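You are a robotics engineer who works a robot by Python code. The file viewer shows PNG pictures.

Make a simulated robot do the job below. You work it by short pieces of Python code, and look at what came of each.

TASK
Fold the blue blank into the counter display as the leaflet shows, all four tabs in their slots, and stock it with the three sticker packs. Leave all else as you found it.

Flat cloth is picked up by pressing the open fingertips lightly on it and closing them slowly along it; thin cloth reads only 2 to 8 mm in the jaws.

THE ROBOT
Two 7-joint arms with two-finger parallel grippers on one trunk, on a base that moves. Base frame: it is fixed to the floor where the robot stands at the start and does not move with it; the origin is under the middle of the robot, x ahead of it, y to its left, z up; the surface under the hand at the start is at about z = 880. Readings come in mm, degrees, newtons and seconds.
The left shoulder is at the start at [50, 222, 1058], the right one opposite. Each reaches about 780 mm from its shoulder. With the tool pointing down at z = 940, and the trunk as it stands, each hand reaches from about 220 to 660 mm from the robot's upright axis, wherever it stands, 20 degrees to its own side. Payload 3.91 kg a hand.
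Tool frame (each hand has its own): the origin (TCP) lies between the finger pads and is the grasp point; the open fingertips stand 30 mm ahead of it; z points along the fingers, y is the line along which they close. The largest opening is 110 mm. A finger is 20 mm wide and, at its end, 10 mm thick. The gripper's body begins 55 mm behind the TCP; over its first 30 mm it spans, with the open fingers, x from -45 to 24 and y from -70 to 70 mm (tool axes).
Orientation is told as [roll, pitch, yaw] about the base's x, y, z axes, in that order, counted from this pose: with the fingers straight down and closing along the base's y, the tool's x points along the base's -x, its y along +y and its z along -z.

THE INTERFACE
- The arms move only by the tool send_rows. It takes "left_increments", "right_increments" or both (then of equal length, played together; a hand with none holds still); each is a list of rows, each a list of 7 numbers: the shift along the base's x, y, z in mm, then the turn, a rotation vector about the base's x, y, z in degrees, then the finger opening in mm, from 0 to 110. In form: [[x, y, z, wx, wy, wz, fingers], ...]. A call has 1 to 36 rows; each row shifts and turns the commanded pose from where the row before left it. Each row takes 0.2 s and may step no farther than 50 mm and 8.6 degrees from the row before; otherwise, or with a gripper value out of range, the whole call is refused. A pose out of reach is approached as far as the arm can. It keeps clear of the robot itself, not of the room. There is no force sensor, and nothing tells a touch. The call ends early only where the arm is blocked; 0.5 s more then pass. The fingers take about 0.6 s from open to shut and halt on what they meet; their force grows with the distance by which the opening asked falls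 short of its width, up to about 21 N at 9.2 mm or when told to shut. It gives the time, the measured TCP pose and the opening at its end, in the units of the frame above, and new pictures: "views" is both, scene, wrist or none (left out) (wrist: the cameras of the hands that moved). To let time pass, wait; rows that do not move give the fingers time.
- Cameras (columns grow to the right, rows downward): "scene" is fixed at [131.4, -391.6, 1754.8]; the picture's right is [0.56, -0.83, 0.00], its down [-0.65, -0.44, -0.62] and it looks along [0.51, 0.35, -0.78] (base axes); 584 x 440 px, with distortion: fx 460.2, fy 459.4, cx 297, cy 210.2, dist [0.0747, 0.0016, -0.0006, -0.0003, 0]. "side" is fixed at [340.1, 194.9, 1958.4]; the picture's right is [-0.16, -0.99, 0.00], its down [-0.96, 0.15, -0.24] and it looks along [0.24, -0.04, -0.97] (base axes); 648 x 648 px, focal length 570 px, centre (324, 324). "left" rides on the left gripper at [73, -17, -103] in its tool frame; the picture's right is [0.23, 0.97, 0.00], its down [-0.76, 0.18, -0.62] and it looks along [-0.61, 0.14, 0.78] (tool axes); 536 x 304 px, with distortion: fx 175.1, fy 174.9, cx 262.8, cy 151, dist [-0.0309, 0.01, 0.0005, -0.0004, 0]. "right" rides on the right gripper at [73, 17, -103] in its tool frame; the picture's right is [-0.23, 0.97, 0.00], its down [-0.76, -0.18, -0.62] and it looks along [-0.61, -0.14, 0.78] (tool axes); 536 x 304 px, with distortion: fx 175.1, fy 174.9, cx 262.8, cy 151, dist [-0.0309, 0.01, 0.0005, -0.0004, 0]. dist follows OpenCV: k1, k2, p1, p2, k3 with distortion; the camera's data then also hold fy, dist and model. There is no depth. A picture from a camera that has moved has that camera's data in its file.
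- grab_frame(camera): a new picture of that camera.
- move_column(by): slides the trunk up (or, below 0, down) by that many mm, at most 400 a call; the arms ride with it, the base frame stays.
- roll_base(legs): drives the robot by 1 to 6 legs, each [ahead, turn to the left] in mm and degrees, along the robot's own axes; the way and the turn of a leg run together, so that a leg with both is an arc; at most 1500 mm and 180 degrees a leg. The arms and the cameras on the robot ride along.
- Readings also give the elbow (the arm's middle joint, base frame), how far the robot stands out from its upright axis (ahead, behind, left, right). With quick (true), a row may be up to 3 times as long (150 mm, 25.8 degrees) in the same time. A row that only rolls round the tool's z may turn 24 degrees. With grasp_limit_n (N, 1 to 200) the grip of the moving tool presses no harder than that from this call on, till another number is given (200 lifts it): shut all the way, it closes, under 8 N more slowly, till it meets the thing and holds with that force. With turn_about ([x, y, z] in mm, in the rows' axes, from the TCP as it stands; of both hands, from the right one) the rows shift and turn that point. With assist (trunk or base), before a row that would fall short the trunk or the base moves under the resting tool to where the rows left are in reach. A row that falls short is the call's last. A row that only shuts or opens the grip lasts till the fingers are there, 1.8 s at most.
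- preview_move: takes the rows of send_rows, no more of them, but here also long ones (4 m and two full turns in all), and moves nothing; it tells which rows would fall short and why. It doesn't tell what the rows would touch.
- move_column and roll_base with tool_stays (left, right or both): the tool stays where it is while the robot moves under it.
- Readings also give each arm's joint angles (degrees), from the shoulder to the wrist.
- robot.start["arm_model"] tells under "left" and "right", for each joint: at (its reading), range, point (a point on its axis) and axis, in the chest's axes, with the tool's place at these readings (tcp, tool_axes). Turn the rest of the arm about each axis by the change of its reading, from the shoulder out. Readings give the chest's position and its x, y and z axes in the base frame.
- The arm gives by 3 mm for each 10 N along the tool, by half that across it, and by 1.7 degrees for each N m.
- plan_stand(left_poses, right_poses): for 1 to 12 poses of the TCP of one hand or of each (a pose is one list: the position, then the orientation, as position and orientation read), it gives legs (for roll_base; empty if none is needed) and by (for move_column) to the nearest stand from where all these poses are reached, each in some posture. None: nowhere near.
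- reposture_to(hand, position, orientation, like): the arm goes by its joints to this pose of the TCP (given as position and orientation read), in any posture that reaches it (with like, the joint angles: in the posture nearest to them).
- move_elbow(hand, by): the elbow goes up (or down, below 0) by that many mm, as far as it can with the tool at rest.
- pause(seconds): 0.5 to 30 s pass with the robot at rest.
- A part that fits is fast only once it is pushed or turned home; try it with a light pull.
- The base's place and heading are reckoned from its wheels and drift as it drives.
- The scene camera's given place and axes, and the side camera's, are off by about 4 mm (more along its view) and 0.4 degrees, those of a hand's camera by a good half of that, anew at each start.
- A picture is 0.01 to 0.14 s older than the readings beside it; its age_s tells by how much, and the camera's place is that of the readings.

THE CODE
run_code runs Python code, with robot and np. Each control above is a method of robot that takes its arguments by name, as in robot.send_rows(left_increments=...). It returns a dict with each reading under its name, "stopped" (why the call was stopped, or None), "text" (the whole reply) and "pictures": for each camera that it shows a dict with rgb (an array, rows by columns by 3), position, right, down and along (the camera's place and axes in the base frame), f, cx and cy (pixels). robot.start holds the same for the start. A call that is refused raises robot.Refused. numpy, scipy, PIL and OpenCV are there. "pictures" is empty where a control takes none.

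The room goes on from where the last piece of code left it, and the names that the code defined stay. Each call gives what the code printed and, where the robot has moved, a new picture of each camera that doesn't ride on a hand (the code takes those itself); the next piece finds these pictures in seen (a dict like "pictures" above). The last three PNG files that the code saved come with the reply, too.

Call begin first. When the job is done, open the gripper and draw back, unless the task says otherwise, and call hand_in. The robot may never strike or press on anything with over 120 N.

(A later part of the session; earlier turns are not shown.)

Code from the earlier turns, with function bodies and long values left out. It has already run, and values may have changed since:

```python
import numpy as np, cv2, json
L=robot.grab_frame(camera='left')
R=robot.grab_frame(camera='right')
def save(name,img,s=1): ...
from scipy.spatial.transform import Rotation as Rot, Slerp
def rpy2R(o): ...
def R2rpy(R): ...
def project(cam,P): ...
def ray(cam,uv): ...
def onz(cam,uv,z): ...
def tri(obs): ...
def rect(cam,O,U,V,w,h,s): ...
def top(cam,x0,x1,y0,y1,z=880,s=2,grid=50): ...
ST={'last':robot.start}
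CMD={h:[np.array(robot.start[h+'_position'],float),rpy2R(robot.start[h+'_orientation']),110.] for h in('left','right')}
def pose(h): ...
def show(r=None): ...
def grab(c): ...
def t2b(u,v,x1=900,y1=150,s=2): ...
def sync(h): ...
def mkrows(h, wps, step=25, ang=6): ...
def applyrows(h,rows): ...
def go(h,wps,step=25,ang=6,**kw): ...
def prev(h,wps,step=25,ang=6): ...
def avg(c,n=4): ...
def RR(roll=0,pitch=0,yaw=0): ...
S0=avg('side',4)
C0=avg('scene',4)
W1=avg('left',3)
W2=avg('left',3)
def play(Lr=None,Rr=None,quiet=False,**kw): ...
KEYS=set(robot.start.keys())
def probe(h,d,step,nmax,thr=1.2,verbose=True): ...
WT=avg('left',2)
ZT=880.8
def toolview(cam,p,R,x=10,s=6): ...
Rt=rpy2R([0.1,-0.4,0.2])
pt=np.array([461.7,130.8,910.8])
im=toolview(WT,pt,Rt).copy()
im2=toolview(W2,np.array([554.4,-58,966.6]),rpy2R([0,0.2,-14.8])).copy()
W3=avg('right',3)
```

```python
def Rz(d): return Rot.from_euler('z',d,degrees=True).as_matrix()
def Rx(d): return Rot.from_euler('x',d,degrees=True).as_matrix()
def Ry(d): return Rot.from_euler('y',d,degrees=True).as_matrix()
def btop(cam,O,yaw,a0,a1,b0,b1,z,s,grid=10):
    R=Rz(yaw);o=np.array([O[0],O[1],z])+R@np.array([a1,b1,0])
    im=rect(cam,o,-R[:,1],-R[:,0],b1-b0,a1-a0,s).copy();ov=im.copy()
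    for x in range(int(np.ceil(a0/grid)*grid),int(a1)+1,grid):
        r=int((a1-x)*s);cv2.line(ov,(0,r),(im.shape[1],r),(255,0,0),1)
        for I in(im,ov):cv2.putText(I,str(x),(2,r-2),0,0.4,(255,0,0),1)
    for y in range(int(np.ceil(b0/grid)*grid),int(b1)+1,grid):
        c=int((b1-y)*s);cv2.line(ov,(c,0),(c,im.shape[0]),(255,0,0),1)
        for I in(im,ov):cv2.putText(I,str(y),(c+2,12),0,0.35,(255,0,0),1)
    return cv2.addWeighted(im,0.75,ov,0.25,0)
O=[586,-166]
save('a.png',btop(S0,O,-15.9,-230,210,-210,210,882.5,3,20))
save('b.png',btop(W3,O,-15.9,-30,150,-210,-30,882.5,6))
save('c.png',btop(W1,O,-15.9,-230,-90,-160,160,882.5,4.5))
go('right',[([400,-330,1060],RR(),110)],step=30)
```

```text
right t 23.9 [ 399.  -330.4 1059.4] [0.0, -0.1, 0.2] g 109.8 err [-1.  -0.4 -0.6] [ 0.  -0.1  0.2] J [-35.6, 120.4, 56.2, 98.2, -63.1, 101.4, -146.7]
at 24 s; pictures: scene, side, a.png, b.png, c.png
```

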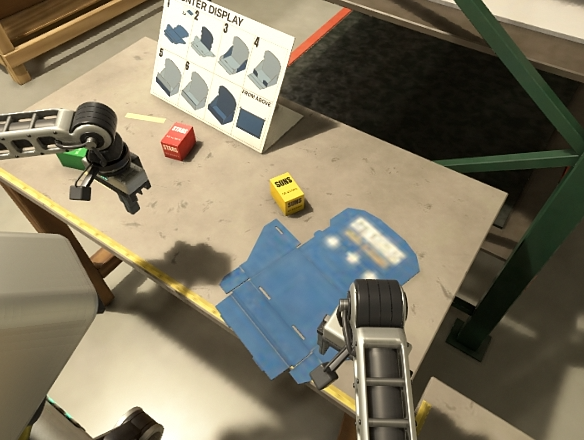

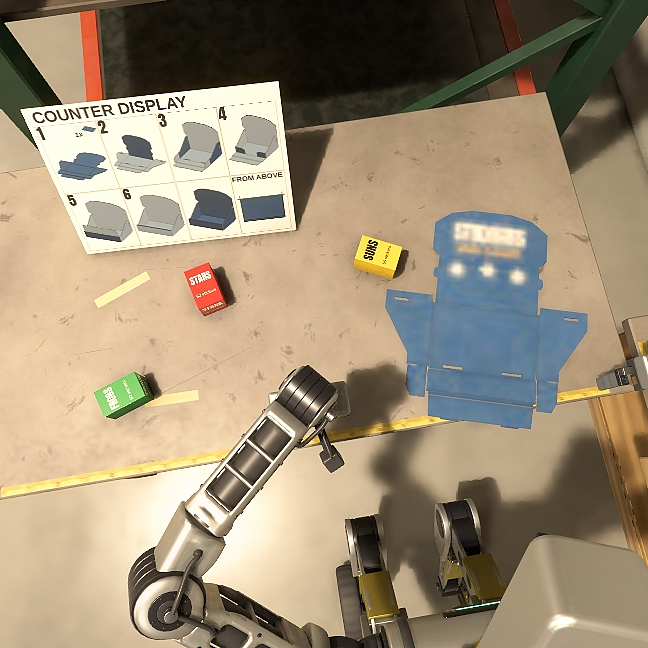

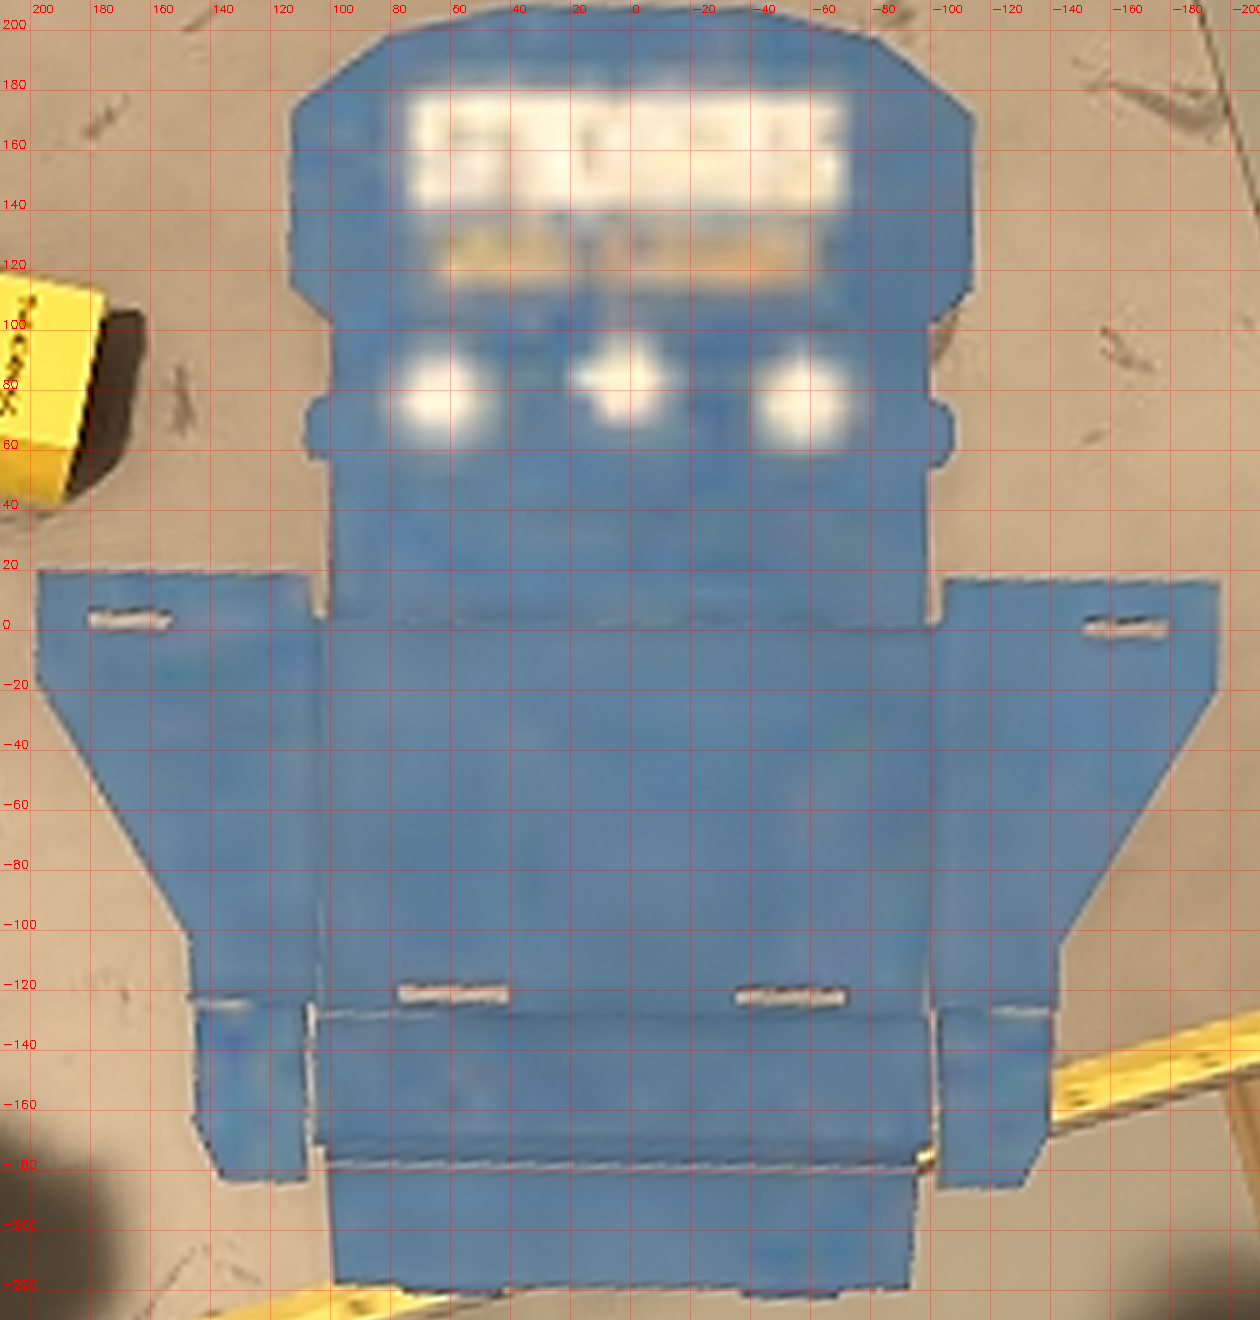

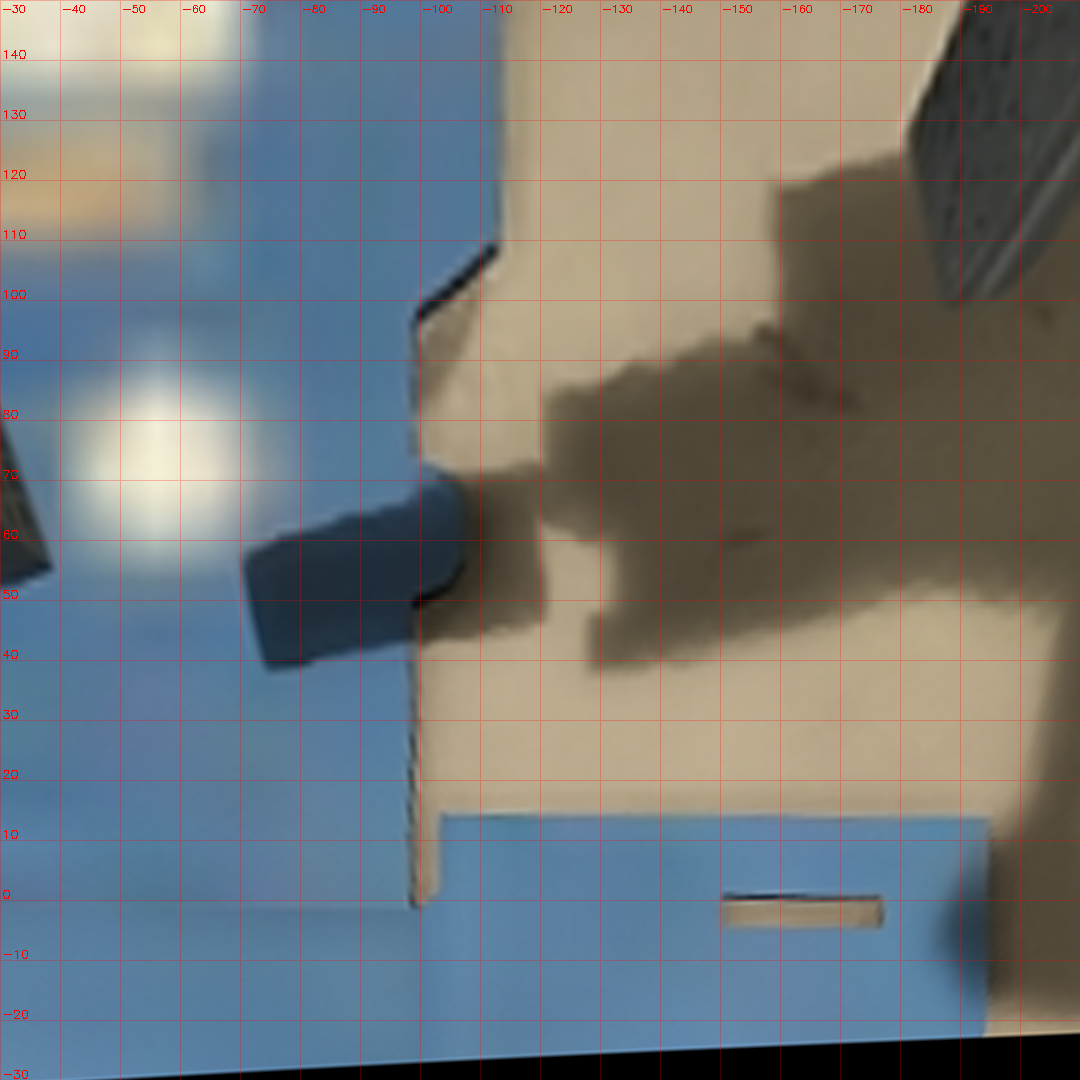

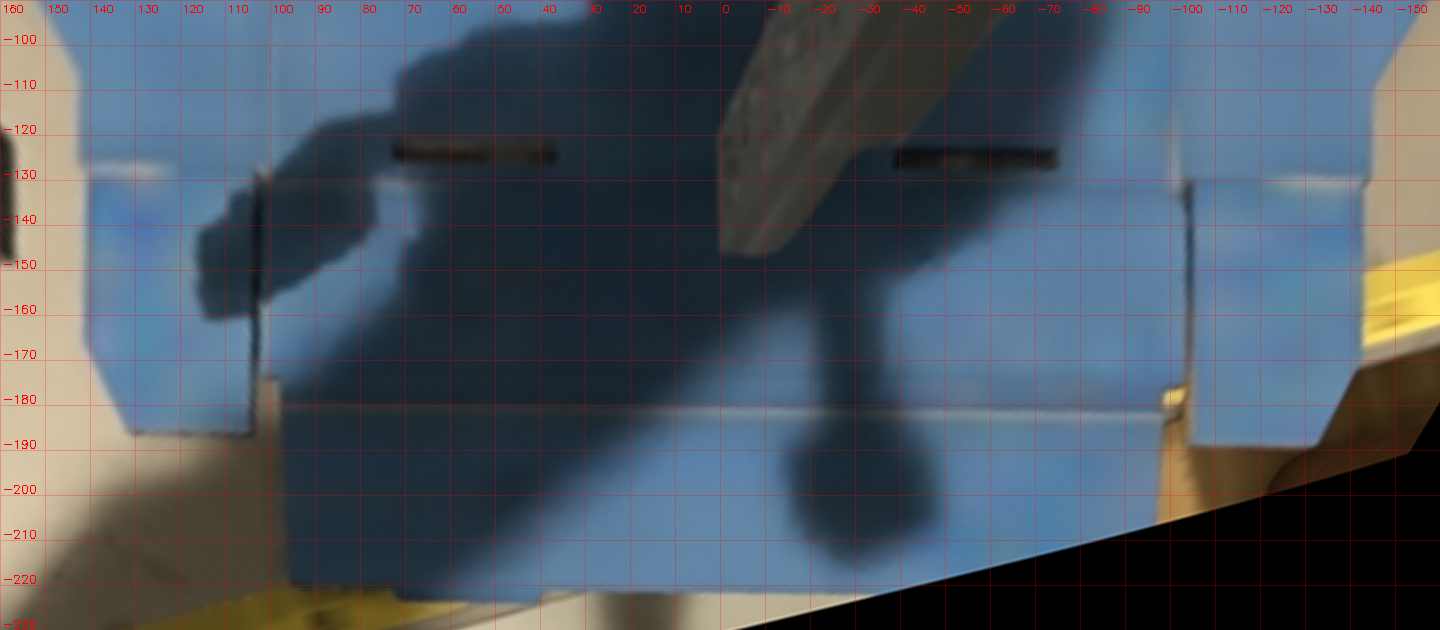

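```python
from scipy.optimize import least_squares
from scipy.ndimage import map_coordinates, gaussian_filter
TH=2.0
def mir(P): return [(a,-b) for a,b in P]
hb=[(0,99.5),(52,99.5),(53.5,105),(57,108),(69,108),(72.5,105),(74,99.5),(99,99.5),(111,113.5),(170,113.5),(195,81),(204.5,39)]
side=[(0,102),(0,103.5),(15.5,103.5),(15.5,195.5),(-20,195.5),(-105,143.5),(-127.5,143),(-127.5,102)]
ear=[(-127.5,104.5),(-127.5,142),(-167,142),(-186,132),(-186,104.5)]
hl=[(-180,98),(-220.5,96.5),(-220.5,72),(-223.3,71),(-223.3,40),(-220.5,39)]
sslot=[(-2.5,151.5),(2.5,151.5),(2.5,177.5),(-2.5,177.5)]
fslot=[(-125.5,37.5),(-121,37.5),(-121,73.5),(-125.5,73.5)]
PAN={'floor':[[(0,102),(-130,102),(-130,-102),(0,-102)],fslot,mir(fslot)],'back':[hb+mir(hb)[::-1]],'sl':[side,sslot],'sr':[mir(side),mir(sslot)],'el':[ear],'er':[mir(ear)],
 'front':[[(-130,102),(-174,102),(-174,-102),(-130,-102)]],'spine':[[(-174,98),(-180,98),(-180,-98),(-174,-98)]],'lip':[hl+mir(hl)[::-1]]}
HNG={'back':('floor',(0,0),(0,-1,0)),'sl':('floor',(0,102),(1,0,0)),'sr':('floor',(0,-102),(-1,0,0)),'el':('sl',(-127.5,0),(0,1,0)),'er':('sr',(-127.5,0),(0,1,0)),
 'front':('floor',(-130,0),(0,1,0)),'spine':('front',(-174,0),(0,1,0)),'lip':('spine',(-180,0),(0,1,0))}
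B=dict(x=585.,y=-166.,z=ZT+TH/2,yaw=-16.2,pitch=0.,roll=0.,back=0.,sl=0.,sr=0.,el=0.,er=0.,front=0.,spine=0.,lip=0.)
def frames(B):
    F={'floor':(Rz(B['yaw'])@Ry(B['pitch'])@Rx(B['roll']),np.array([B['x'],B['y'],B['z']]))}
    for k,(par,p,ax) in HNG.items():
        Rp,tp=F[par];Rk=Rot.from_rotvec(np.array(ax,float)*B[k],degrees=True).as_matrix();p=np.array([*p,0.])
        F[k]=(Rp@Rk,tp+Rp@(p-Rk@p))
    return F
def bp(k,a,b,c=0,Bq=None):
    R,t=frames(Bq or B)[k];return t+R@np.array([a,b,c],float)
def samples(ds=3):
    out={}
    for k,ps in PAN.items():
        Ls=[]
        for j,P in enumerate(ps):
            P=np.array(P,float);ar=np.sum(P[:,0]*np.roll(P[:,1],-1)-P[:,1]*np.roll(P[:,0],-1));sg=np.sign(ar)*(1 if j==0 else -1)
            for p,q in zip(P,np.roll(P,-1,0)):
                l=np.linalg.norm(q-p)
                if l<5:continue
                d=(q-p)/l;n=np.array([d[1],-d[0]])*sg;m=max(1,int((l-3)/ds))
                for t in (np.arange(m)+.5)/m*(l-3)+1.5: Ls.append([*(p+d*t),*n,j])
        out[k]=np.array(Ls)
    return out
SMP=samples()
def draw(cam,Bq=None,s=3,crop=None,flip=False,ks=None,col=(255,40,40),both=False,pts=None):
    F=frames(Bq or B);im=cv2.resize(cam['rgb'],None,fx=s,fy=s,interpolation=cv2.INTER_CUBIC);raw=im.copy()
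    for k,ps in PAN.items():
        if ks is not None and k not in ks:continue
        R,t=F[k]
        for P in ps:
            P=np.array(P,float);Q=np.vstack([np.linspace(p,q,8) for p,q in zip(P,np.roll(P,-1,0))])
            uv,z=project(cam,t+Q@R[:,:2].T);ok=(z>15)&(np.abs(uv).max(1)<1500);uv=((uv+.5)*s-.5)
            for i in range(len(uv)-1):
                if ok[i] and ok[i+1]:cv2.line(im,tuple(np.round(uv[i]*16).astype(int)),tuple(np.round(uv[i+1]*16).astype(int)),col,1,cv2.LINE_AA,4)
    if pts is not None:
        for u in project(cam,pts)[0]: cv2.circle(im,tuple(np.round((u+.5)*s-.5).astype(int)),3,(0,255,0),-1)
    if crop is not None:
        if crop=='auto':
            A=np.vstack([project(cam,F[k][1]+np.array(ps[0],float)@F[k][0][:,:2].T)[0] for k,ps in PAN.items()]);crop=(*(A.min(0)-15),*(A.max(0)+15))
        c=[max(0,int(x*s)) for x in crop];im=im[c[1]:c[3],c[0]:c[2]];raw=raw[c[1]:c[3],c[0]:c[2]]
    if flip: im=im[::-1,::-1];raw=raw[::-1,::-1]
    return np.hstack([raw,im]) if both else im
def corr(cam,c):
    M=np.stack([cam['right'],cam['down'],cam['along']],1);q=dict(cam);q['position']=cam['position']+M@c[:3]
    M2=M@Rot.from_rotvec(c[3:],degrees=True).as_matrix();q['right'],q['down'],q['along']=M2.T;return q
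def blue(cam):
    I=cam['rgb'].astype(float);return (I[...,2]-I[...,0])/(I[...,2]+I[...,0]+20),(I[...,2]-I[...,0])
def match(cam,Bq,rng=4,ks=None):
    F=frames(Bq);bn,bl=blue(cam);out=[];ts=np.arange(-rng-2,rng+2.01,.25);H,Wd=bl.shape
    for k,Q in SMP.items():
        if ks is not None and k not in ks:continue
        R,t=F[k];P=t+Q[:,:2]@R[:,:2].T;uv,z=project(cam,P)
        T=np.stack([-Q[:,3],Q[:,2]],1)@R[:,:2].T;tv=project(cam,P+T*.5)[0]-uv;tv/=np.linalg.norm(tv,axis=1,keepdims=True)+1e-9
        n=np.stack([-tv[:,1],tv[:,0]],1);no=project(cam,P+Q[:,2:4]@R[:,:2].T*.5)[0]-uv;n*=np.sign((n*no).sum(1))[:,None]
        X=uv[:,None,:]+n[:,None,:]*ts[None,:,None]
        ok=(z>20)&(X[...,0].min(1)>1)&(X[...,1].min(1)>1)&(X[...,0].max(1)<Wd-2)&(X[...,1].max(1)<H-2)
        V=map_coordinates(bl,[X[...,1],X[...,0]],order=1);Vn=map_coordinates(bn,[X[...,1],X[...,0]],order=1)
        for i in np.where(ok)[0]:
            if Q[i,4]>0: continue
            v=V[i];g=v[:-16]-v[16:];cand=(Vn[i][:-16]>.12)&(Vn[i][16:]<-.03)
            if not cand.any():continue
            j=np.argmax(np.where(cand,g,-1e9)-np.abs(ts[8:-8])*1.5);lo=max(0,j-2);seg=v[lo:j+19];mid=(seg[:3].mean()+seg[-3:].mean())/2
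            c=np.where((seg[:-1]>=mid)&(seg[1:]<mid))[0]
            if len(c)!=1:continue
            c=c[0];tt=ts[lo+c]+.25*(seg[c]-mid)/(seg[c]-seg[c+1]);out.append((k,Q[i,:2],uv[i]+n[i]*tt,n[i]))
    return out
def pack(m):
    d={}
    for k,q,u,n in m:d.setdefault(k,[]).append([*q,*u,*n])
    return {k:np.array(v) for k,v in d.items()}
def resid(cam,F,pm):
    o=[np.zeros(0)]
    for k,A in pm.items():
        R,t=F[k];o.append(((project(cam,t+A[:,:2]@R[:,:2].T)[0]-A[:,2:4])*A[:,4:6]).sum(1))
    return np.concatenate(o)
CAL={k:np.zeros(6) for k in('side','scene','left','right')}
views=[('side',S0),('scene',C0),('left',W1),('left',W2),('left',WT),('right',W3),('right',R['pictures']['right']),('left',L['pictures']['left'])]
names=list(CAL);sig={'side':[4,4,8,.4,.4,.4],'scene':[4,4,8,.4,.4,.4],'left':[2,2,2,.25,.25,.25],'right':[2,2,2,.25,.25,.25]}
for rng in(6,4,2,2):
    pms=[pack(match(corr(c,CAL[n]),B,rng)) for n,c in views]
    def f(x):
        F=frames({**B,'x':x[0],'y':x[1],'yaw':x[2]});cs={n:x[3+6*i:9+6*i] for i,n in enumerate(names)}
        return np.concatenate([resid(corr(c,cs[n]),F,pm)*.4 for (n,c),pm in zip(views,pms)]+[cs[n]/sig[n]*.5 for n in names])
    s=least_squares(f,np.concatenate([[B['x'],B['y'],B['yaw']]]+[CAL[n] for n in names]),loss='soft_l1',f_scale=.3)
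    B['x'],B['y'],B['yaw']=s.x[:3]
    for i,n in enumerate(names):CAL[n]=s.x[3+6*i:9+6*i]
    print(np.round(s.x[:3],2),{n:np.round(CAL[n],2).tolist() for n in names},[(len(r),round(float(np.median(np.abs(r))),2)) for r in [resid(corr(c,CAL[n]),frames(B),pm) for (n,c),pm in zip(views,pms)]])
save('a.png',np.hstack([draw(corr(S0,CAL['side']),s=4,crop=(370,195,610,445)),draw(corr(C0,CAL['scene']),s=4,crop=(200,170,440,420))]))
save('b.png',np.vstack([draw(corr(W1,CAL['left']),s=3,flip=True)[300:],draw(corr(W3,CAL['right']),s=3,flip=True)[300:]]))
```

```text
[ 584.43 -165.48  -16.46] {'side': [4.8, 10.39, 5.61, 0.31, -0.13, 0.01], 'scene': [-4.74, 3.56, 7.95, -0.09, 0.49, -0.33], 'left': [1.47, -1.5, 0.07, -0.29, 0.22, -0.14], 'right': [-0.31, -1.05, -1.97, -0.02, -0.2, 0.05]} [(520, 0.19), (466, 0.21), (217, 0.26), (152, 0.33), (109, 0.55), (176, 0.15), (315, 0.22), (378, 0.3)]
[ 584.33 -165.14  -16.49] {'side': [4.26, 8.84, 5.76, 0.24, -0.12, 0.02], 'scene': [-1.27, 1.74, 7.62, -0.18, 0.29, -0.29], 'left': [1.9, -1.62, 0.09, -0.32, 0.2, -0.12], 'right': [-0.07, -1.39, -2.16, -0.06, -0.2, 0.07]} [(511, 0.17), (455, 0.12), (220, 0.28), (152, 0.29), (106, 0.47), (174, 0.15), (295, 0.2), (373, 0.24)]
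[ 584.22 -165.23  -16.48] {'side': [4.43, 9.07, 5.73, 0.24, -0.12, 0.02], 'scene': [-0.81, 1.83, 7.46, -0.18, 0.26, -0.31], 'left': [1.79, -1.57, 0.03, -0.3, 0.21, -0.12], 'right': [-0.15, -1.35, -2.19, -0.04, -0.2, 0.07]} [(511, 0.17), (436, 0.11), (213, 0.27), (151, 0.27), (102, 0.5), (173, 0.14), (287, 0.18), (363, 0.23)]
[ 584.21 -165.26  -16.48] {'side': [4.44, 9.05, 5.73, 0.24, -0.12, 0.01], 'scene': [-0.88, 1.8, 7.48, -0.18, 0.26, -0.31], 'left': [1.76, -1.57, 0.03, -0.29, 0.21, -0.12], 'right': [-0.17, -1.34, -2.19, -0.04, -0.2, 0.07]} [(511, 0.17), (435, 0.11), (213, 0.26), (151, 0.27), (102, 0.5), (173, 0.14), (287, 0.18), (363, 0.23)]
at 24 s; pictures: a.png, b.png
```

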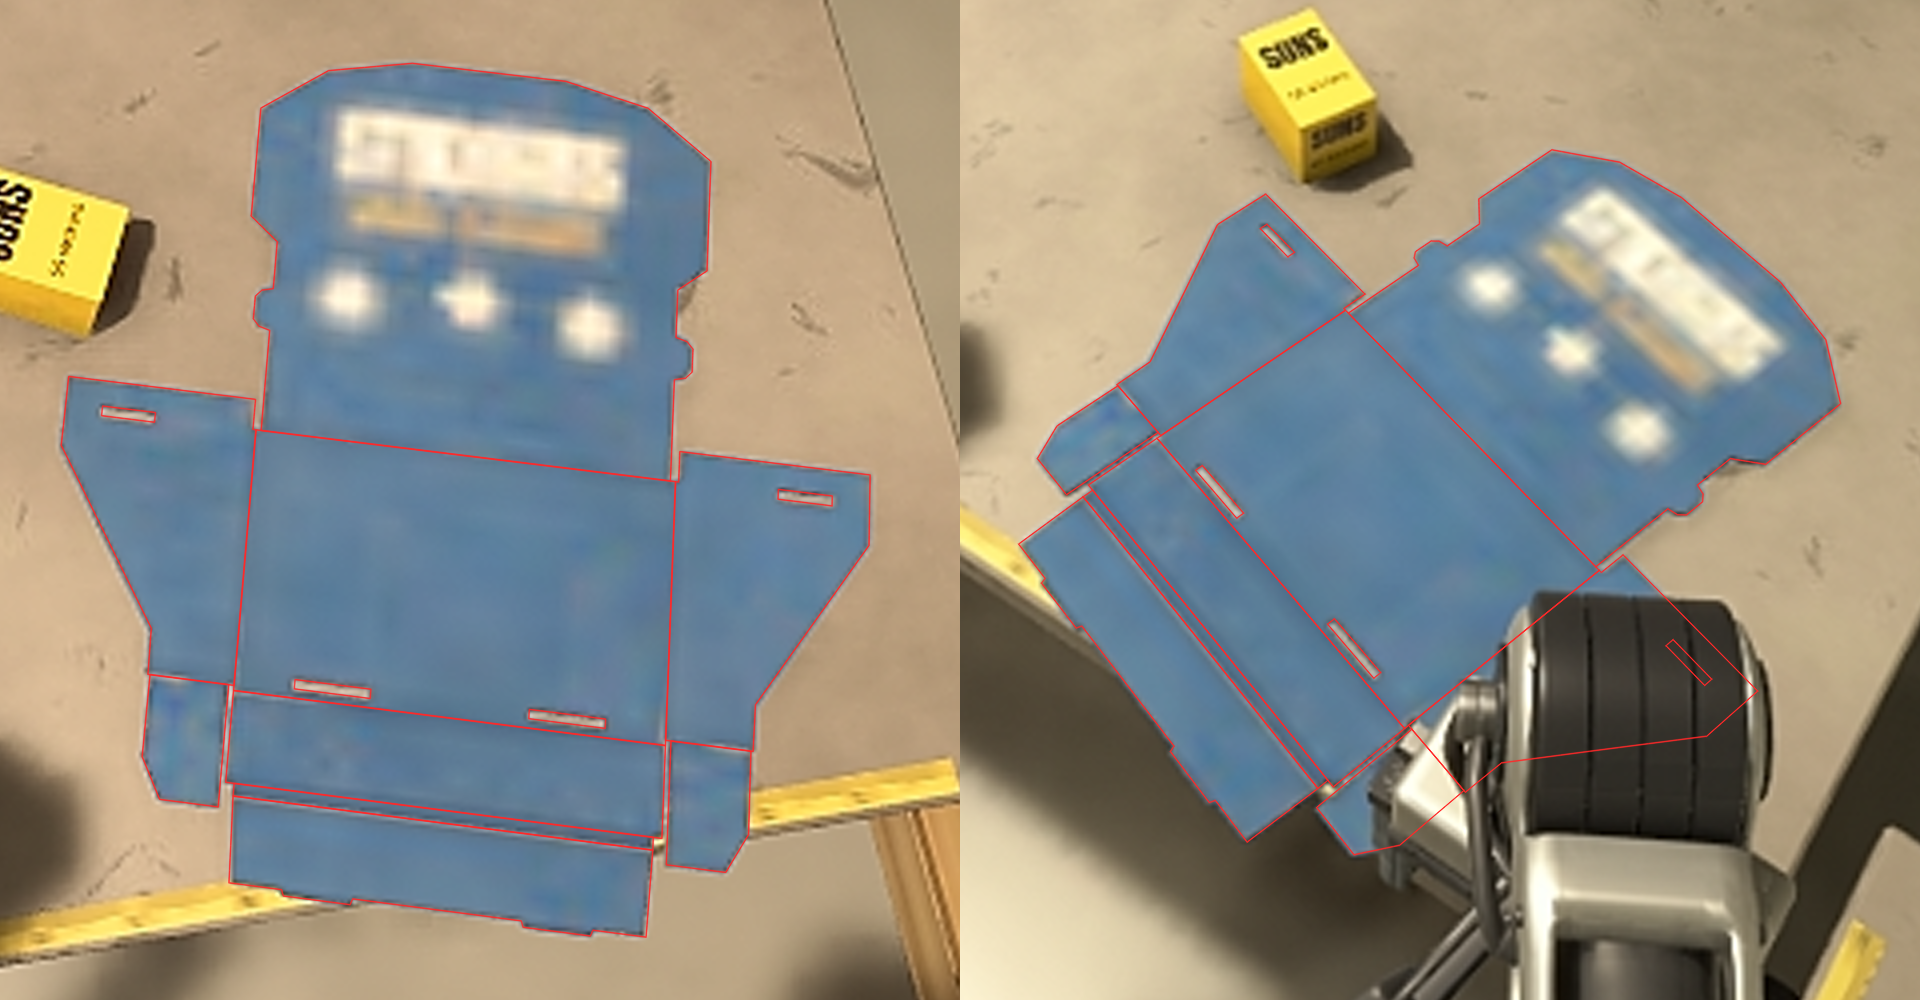

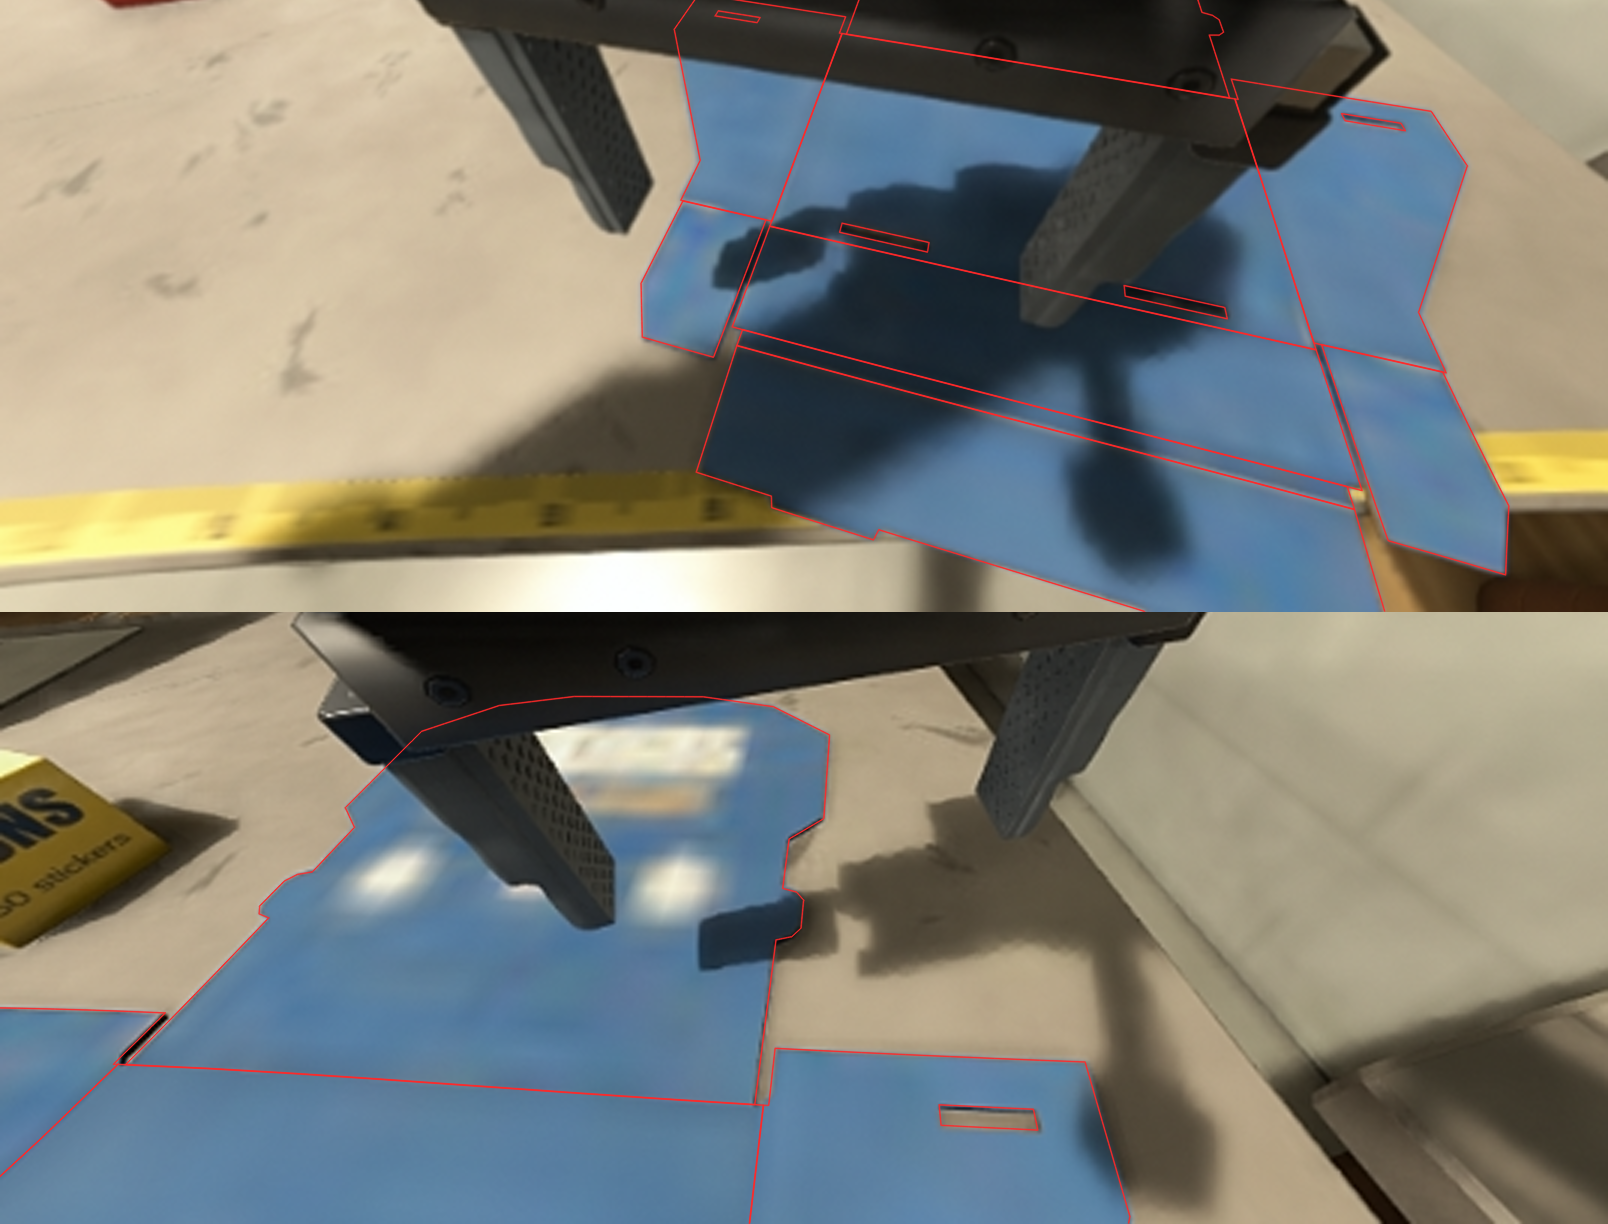

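```python
AM=robot.start['arm_model']
def rodr(a,th):
    K=np.array([[0,-a[2],a[1]],[a[2],0,-a[0]],[-a[1],a[0],0]]);return np.eye(3)+np.sin(th)*K+(1-np.cos(th))*K@K
AMn={h:dict(at=np.array(m['at']),rng=np.array(m['range']),pt=np.array(m['point']),ax=np.array(m['axis'])/np.linalg.norm(m['axis'],axis=1,keepdims=True),tcp=np.array(m['tcp']),R=Rot.from_matrix(np.array(m['tool_axes']).T).as_matrix()) for h,m in AM.items()}
def fk(h,q,chest=None):
    m=AMn[h];R=np.eye(3);t=np.array(chest if chest is not None else ST['last']['chest position'],float);P=[];A=[]
    for i in range(7):
        P.append(t+R@m['pt'][i]);A.append(R@m['ax'][i]);Rk=rodr(m['ax'][i],np.radians(q[i]-m['at'][i]));t=t+R@(m['pt'][i]-Rk@m['pt'][i]);R=R@Rk
    return t+R@m['tcp'],R@m['R'],np.array(P),np.array(A)
def ik(h,p,Rr,q0,chest=None,n=60,mid=0.0):
    m=AMn[h];q=np.array(q0,float);lo,hi=m['rng'].T
    for it in range(n):
        t,R,P,A=fk(h,q,chest);e=np.r_[(p-t)/200,Rot.from_matrix(Rr@R.T).as_rotvec()]
        J=np.vstack([np.cross(A,t-P).T/200,A.T]);Jp=J.T@np.linalg.inv(J@J.T+1e-3*np.eye(6));dq=Jp@e
        if mid and it<n-10:
            u=(q-(lo+hi)/2)/((hi-lo)/2);dq+=(np.eye(7)-Jp@J)@(-mid*u**7)
        s=np.abs(dq).max();dq*=min(1,.3/(s+1e-9));q=np.clip(q+np.degrees(dq),lo,hi)
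        if not mid and np.linalg.norm(e)<1e-3:break
    return q,np.linalg.norm(e)*200,np.minimum(q-lo,hi-q).min()
def Q(h):return np.array(ST['last'][h+'_joint angles'])
for h in('left','right'): print(fk(h,Q(h))[0],pose(h)[0])
def sols(h,p,Rr,chest=None,N=25):
    rs=np.random.RandomState(0);m=AMn[h];out=[]
    for i in range(N):
        q,e,mg=ik(h,np.array(p,float),Rr,rs.uniform(*m['rng'].T),chest,n=90,mid=.4)
        if e<1.5 and not any(np.abs(q-o[0]).max()<25 for o in out):out.append((q,mg,fk(h,q,chest)[2][3]))
    for q,mg,el in sorted(out,key=lambda o:-o[1]):print('  ',np.round(q).astype(int).tolist(),'margin',round(mg),'elbow',np.round(el))
    return out
def TR(z,x):
    z=np.array(z,float);z/=np.linalg.norm(z);x=np.array(x,float);x-=z*(x@z);x/=np.linalg.norm(x);return np.stack([x,np.cross(z,x),z],1)
print('drag start');sols('right',[555,-157,913],RR(0,0,30))
print('drag end');sols('right',[460,-30,913],RR(0,0,-44))
print('lift');sols('right',[345,-200,880],RR(0,-60,0));sols('right',[345,-200,880],RR(0,-45,0))
print('lift end');sols('right',[345,10,1010],RR(0,-45,0))
```

```text
[ 430.92567842  202.0794658  1049.14351422] [ 432.3  201.3 1049.4]
[ 398.66420877 -330.55862389 1059.75228129] [ 399.  -330.4 1059.4]
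drag start
   [100, 25, -99, 66, 100, -90, 11] margin 25 elbow [ 324. -330. 1102.]
   [98, 25, -95, 67, -83, 91, -169] margin 3 elbow [ 325. -331. 1094.]
drag end
   [105, 16, -102, 86, -75, 84, -69] margin 31 elbow [ 331. -287. 1129.]
   [103, 17, -99, 86, 103, -86, 112] margin 29 elbow [ 333. -288. 1120.]
   [78, 13, -65, 86, 76, -111, 112] margin 4 elbow [ 339. -273. 1004.]
lift
lift end
   [133, 9, -100, 127, -98, 83, -61] margin 17 elbow [ 271. -250. 1255.]
at 24 s; pictures: none, as the robot has not moved
```

```python
for ch in ([0,0,1220],[-80,0,1180]):
    print('CHEST',ch)
    print('drag start');sols('right',[555,-157,913],RR(0,0,30),ch,12)
    print('drag end');sols('right',[460,-30,913],RR(0,0,-44),ch,12)
    print('lift');sols('right',[345,-200,880],RR(0,-55,0),ch,12);sols('right',[345,-200,880],RR(0,-55,30),ch,12)
    print('lift end');sols('right',[345,10,1010],RR(0,-55,30),ch,12)
    print('hold');sols('left',[460,10,905],RR(0,-40,-90),ch,12)
```

```text
CHEST [0, 0, 1220]
drag start
   [77, 23, -91, 62, 82, -80, 10] margin 35 elbow [ 324. -321. 1158.]
   [59, 18, -53, 62, 52, -96, 2] margin 19 elbow [ 304. -298. 1083.]
   [81, 23, -98, 62, -92, 76, -170] margin 2 elbow [ 328. -321. 1173.]
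drag end
   [80, 16, -99, 82, -98, 78, -68] margin 37 elbow [ 337. -283. 1168.]
   [76, 16, -93, 82, 78, -82, 111] margin 33 elbow [ 333. -285. 1149.]
lift
   [-28, 25, -19, 133, -20, -52, 41] margin 11 elbow [ -60. -344.  971.]
   [9, 57, -66, 133, -26, -69, 86] margin 11 elbow [  87. -463. 1048.]
   [-30, 13, 6, 129, 42, -51, -34] margin 15 elbow [ -76. -292.  959.]
   [20, 74, -74, 129, -24, -32, 81] margin 15 elbow [  90. -502. 1125.]
   [-26, 51, -17, 129, -163, 30, -160] margin 1 elbow [ -15. -451. 1040.]
lift end
   [5, 7, -48, 139, -9, -85, 19] margin 5 elbow [  92. -246.  926.]
   [-20, -21, -35, 139, 164, 76, 160] margin 0 elbow [ -26. -103.  957.]
hold
   [42, 23, -52, 87, 74, -71, -48] margin 44 elbow [ 247.  325. 1021.]
   [72, 31, -97, 87, -75, 42, 132] margin 40 elbow [ 303.  358. 1138.]
CHEST [-80, 0, 1180]
drag start
drag end
   [81, 7, -91, 58, 84, -84, 95] margin 30 elbow [ 264. -240. 1135.]
   [85, 7, -97, 58, -91, 81, -85] margin 30 elbow [ 266. -239. 1149.]
lift
   [-11, 16, -14, 128, -7, -62, 24] margin 16 elbow [ -64. -300.  894.]
   [27, 55, -66, 128, -7, -69, 79] margin 16 elbow [  62. -457. 1021.]
   [-10, 19, 1, 124, 39, -60, -21] margin 20 elbow [ -61. -320.  900.]
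   [35, 70, -72, 124, 8, -29, 59] margin 20 elbow [  45. -495. 1084.]
   [7, 61, -37, 124, -155, 34, -149] margin 9 elbow [   4. -476. 1027.]
lift end
   [35, 17, -51, 128, 12, -86, 36] margin 16 elbow [ 147. -293.  951.]
   [60, 29, -75, 128, 21, -78, 62] margin 16 elbow [ 208. -348. 1051.]
   [88, 29, -102, 128, -155, 68, -94] margin 9 elbow [ 239. -351. 1168.]
hold
   [76, 22, -92, 65, -64, 53, 119] margin 45 elbow [ 245.  315. 1112.]
   [57, 16, -54, 65, 83, -73, -57] margin 39 elbow [ 219.  290. 1031.]
at 24 s; pictures: none, as the robot has not moved
```

```python
def G(c,n=1): return corr(avg(c,n) if n>1 else grab(c),CAL[c])
r=robot.move_column(by=160);ST['last']=r;print(r['text']);sync('left');sync('right')
w=G('right');save('w.png',w['rgb'][::-1,::-1],2.5)
```

```text
t: 26.4
left_position: [431.9, 200.5, 1209.3]
left_orientation: [0.1, -0.4, 0.1]
left_gripper_width: 0.2
left_joint angles: [132.2, 41.4, -112.7, 95.5, -59.4, 94.2, -131.0]
left_elbow: [232.0, 404.6, 1367.6]
right_position: [398.3, -331.2, 1220.1]
right_orientation: [0.0, 0.0, 0.2]
right_gripper_width: 109.8
right_joint angles: [-36.2, 120.4, 57.2, 98.0, -63.2, 101.9, -146.5]
right_elbow: [156.0, -472.2, 1341.9]
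trunk travel left (down, up): [-459.0, 23.0]
robot x, y, heading: [-5.3, -1.4, 0.0]
stands out: [479.0, 293.0, 477.0, 541.0]
chest position: [-0.0, 0.5, 1215.0]
chest axes: [[1.0, 0.0, -0.0001], [0.0, 1.0, 0.0], [0.0001, 0.0, 1.0]]
at 26 s; pictures: scene, side, w.png
```

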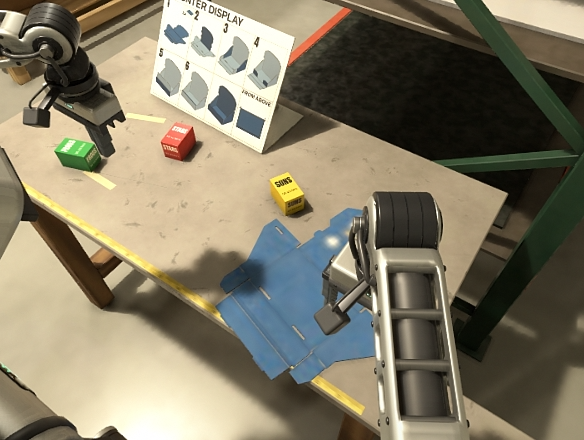

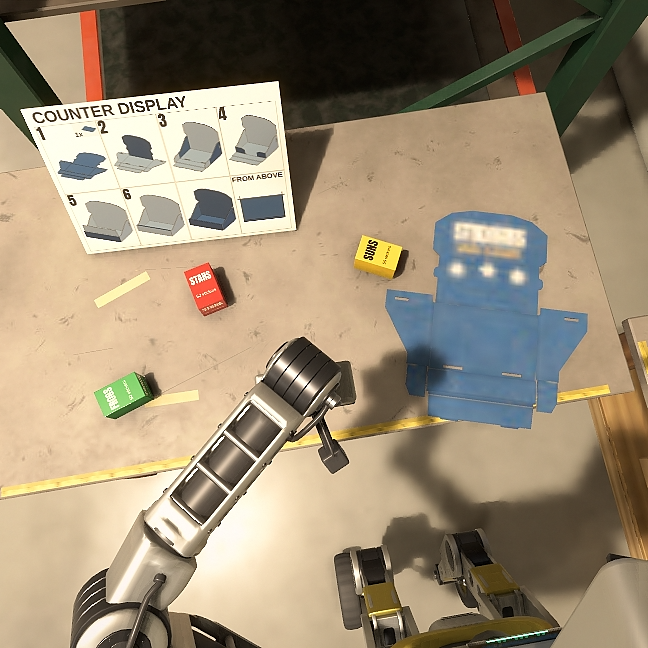

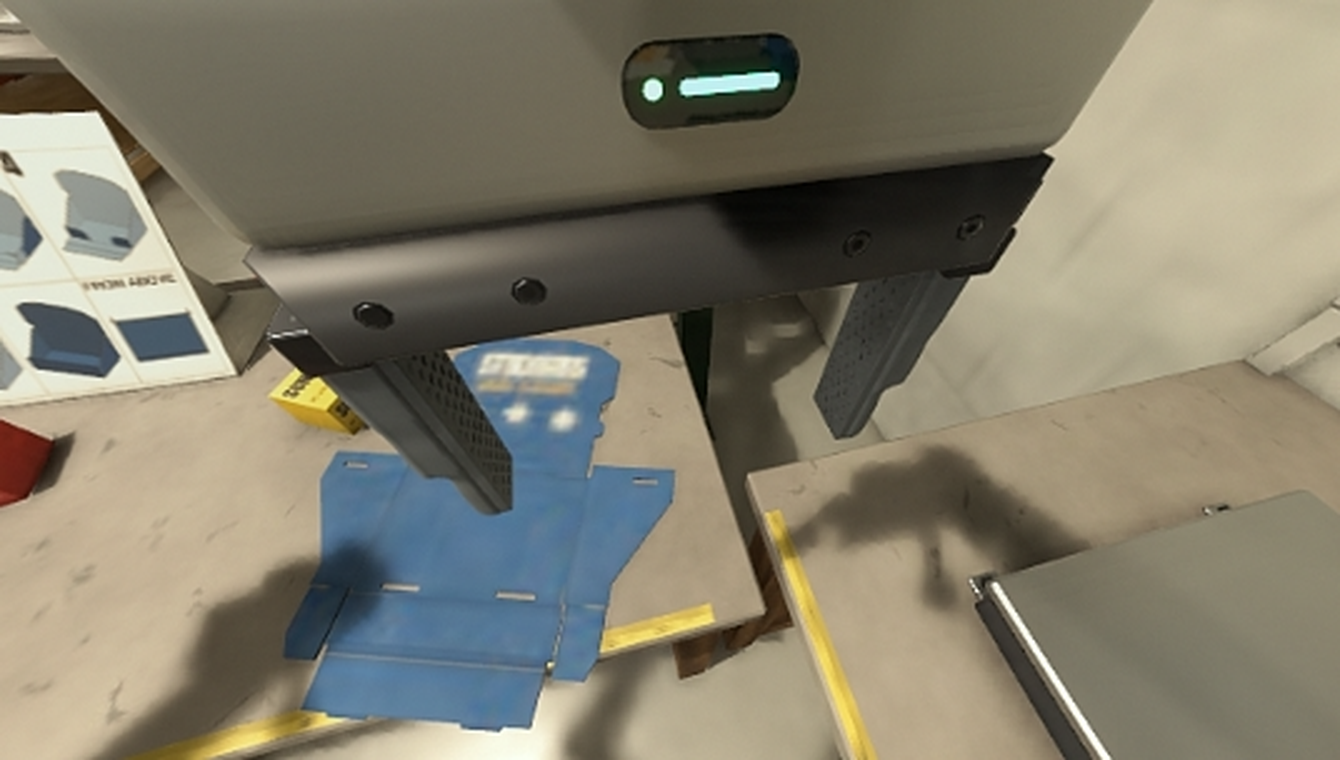

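```python
def repost(h,p,Rr,like):
    r=robot.reposture_to(hand=h,position=[float(x) for x in p],orientation=[float(x) for x in R2rpy(Rr)],like=[float(x) for x in like]);ST['last']=r;sync(h);show()
qr,e,m=ik('right',np.array([420,-260,1120.]),RR(),[90,30,-95,90,90,-90,40]);print(qr,e,m)
ql,e,m=ik('left',np.array([400,260,1120.]),RR(),[90,30,-95,90,90,-90,40]);print(ql,e,m)
for h,p,q in(('right',[420,-260,1120],qr),('left',[400,260,1120],ql)):
    try: repost(h,p,RR(),q)
    except robot.Refused as ex: print(h,ex)
```

```text
[ 102.50576797   57.60128906  -87.61376548  106.12298152  100.16789674
 -100.50360092   49.60165701] 0.1650402215601245 14.49639908373355
[ 102.86947399   60.10332788  -87.16077811  111.02124615  101.14906638
 -100.66842278   52.12710465] 0.0003604762197192976 14.331577224918732
t 31.9 stopped None
  left [433.0, 201.2, 1209.3] [0.1, -0.4, 0.1] 0.2 J [132.1, 41.4, -112.4, 95.3, -59.4, 94.5, -131.0] elb [232.0, 404.6, 1367.6]
  right [418.7, -259.3, 1120.0] [0.1, -0.1, 0.2] 109.8 J [99.5, 57.5, -83.7, 106.2, 99.1, -102.1, 49.9] elb [224.5, -463.5, 1245.1]
t 37.3 stopped None
  left [400.1, 259.7, 1119.9] [0.0, 0.1, 0.1] 0.2 J [100.5, 60.1, -84.5, 111.0, 100.4, -101.7, 52.4] elb [212.8, 468.9, 1248.8]
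  right [418.9, -259.6, 1119.9] [0.1, -0.2, 0.2] 109.8 J [99.3, 57.6, -83.8, 106.4, 98.8, -101.8, 49.8] elb [222.8, -461.4, 1243.9]
at 37 s; pictures: scene, side
```

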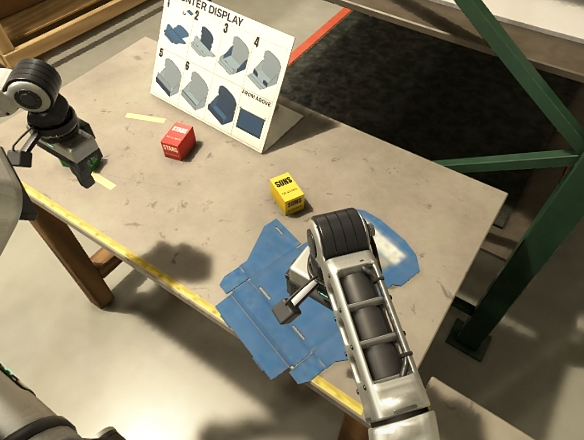

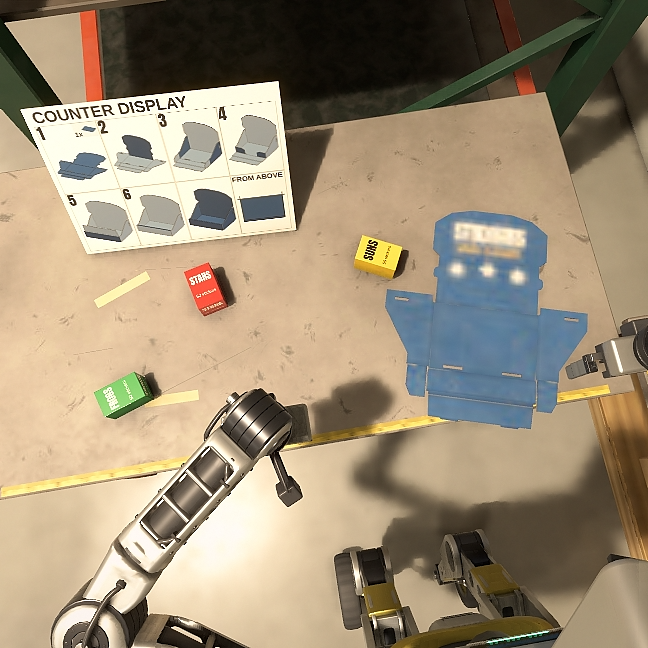

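```python
def fit(cams,keys,rngs=(6,4,2,2),B0=None,ks=None,prior=None,quiet=False):
    Bq=dict(B0 or B);x0=np.array([Bq[k] for k in keys])
    for rng in rngs:
        pms=[pack(match(c,Bq,rng,ks)) for c in cams]
        def f(x):
            F=frames({**Bq,**dict(zip(keys,x))});return np.concatenate([resid(c,F,pm) for c,pm in zip(cams,pms)]+[(x-x0)*.02])
        s=least_squares(f,[Bq[k] for k in keys],loss='cauchy',f_scale=max(.5,rng/4));Bq.update(dict(zip(keys,map(float,s.x))))
    if not quiet: print({k:round(Bq[k],1) for k in keys},[(len(r),round(float(np.median(np.abs(r))),2) if len(r) else 0) for r in [resid(c,frames(Bq),pm) for c,pm in zip(cams,pms)]])
    return Bq
def hs(ims,ax=1):
    m=max(i.shape[1-ax] for i in ims)
    return np.concatenate([np.pad(i,((0,m-i.shape[0]),(0,0),(0,0)) if ax==1 else ((0,0),(0,m-i.shape[1]),(0,0))) for i in ims],ax)
p=bp('floor',-45,0);print(p)
go('right',[([p[0],p[1],960],RR(0,0,B['yaw']+20),100),([p[0],p[1],918],None,None)],step=25)
probe('right',[0,0,-1],1.5,8,thr=2.2)
```

```text
[ 541.06271912 -152.49097522  881.8       ]
right t 40.4 [ 542.9 -152.4  917.9] [-0.2, 0.3, 3.1] g 100.1 err [ 1.8  0.1 -0.1] [-0.2  0.3 -0.4] J [78.1, 24.9, -91.7, 66.8, 82.6, -80.0, 39.6]
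[ 541.1 -152.5  916.5] [ 543.5 -152.3  917.2] -0.8 [0.1, -0.7, 1220.5] [-0.2, 0.3, 3.1]
[ 541.1 -152.5  915. ] [ 541.9 -152.2  915.5] -0.6 [0.1, -0.7, 1220.5] [-0.2, 0.3, 3.1]
[ 541.1 -152.5  913.5] [ 542.9 -151.5  913.9] -0.5 [0.1, -0.7, 1220.5] [-0.2, 0.3, 3.1]
[ 541.1 -152.5  912. ] [ 543.3 -151.9  913.6] -1.7 [-0.1, -0.6, 1220.6] [-0.1, 0.3, 3.2]
[ 541.1 -152.5  910.5] [ 542.3 -153.   911.5] -1.1 [-0.1, -0.5, 1220.6] [0.1, 0.0, 3.3]
[ 541.1 -152.5  909. ] [ 542.4 -153.   911.4] -2.5 [-1.6, -0.7, 1213.5] [0.1, 0.1, 3.3]
at 43 s; pictures: scene, side
```

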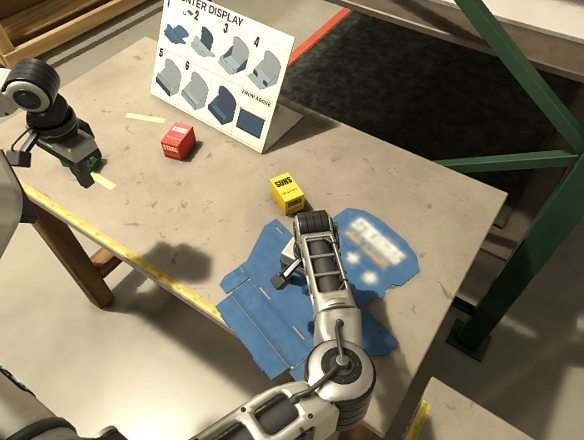

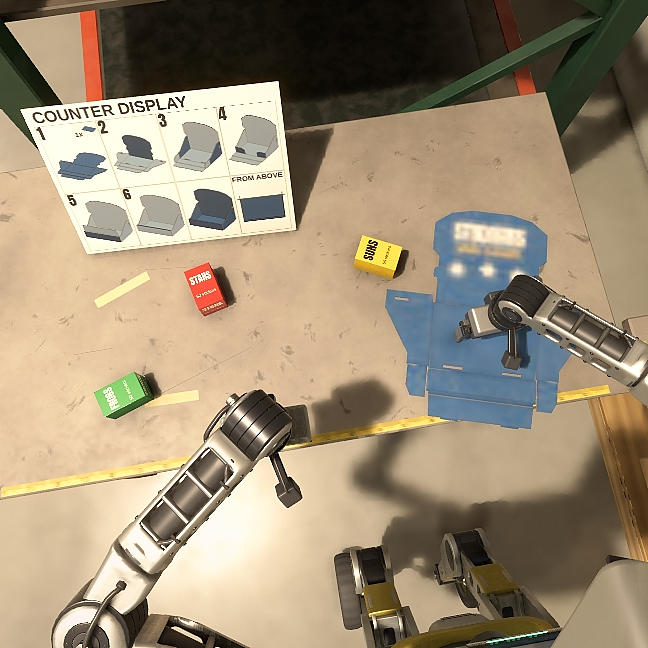

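```python
go('right',[(CMD['right'][0]+[-20,15,0],Rz(-12)@CMD['right'][1],None)],step=8,ang=3)
S=G('side');C=G('scene')
pp=bp('floor',-45,0)+[-20,15,0];o=pp+Rz(B['yaw']-12)@[45,0,0]
Bq=fit([S,C],['x','y','yaw'],rngs=(10,6,3,2),B0={**B,'x':o[0],'y':o[1],'yaw':B['yaw']-12});print(o)
save('a.png',hs([draw(S,Bq,crop='auto'),draw(C,Bq,crop='auto')]))
```

```text
right t 44.7 [ 523.8 -138.5  912.4] [0.0, -0.1, -8.9] g 99.6 err [ 2.7 -1.   3.4] [-0.  -0.1 -0.4] J [79.2, 26.1, -94.1, 73.4, 83.0, -78.8, 57.1]
{'x': 574.3, 'y': -158.9, 'yaw': -19.1} [(451, 0.19), (422, 0.11)]
[ 560.61758256 -158.94820659  881.8       ]
at 45 s; pictures: scene, side, a.png
```

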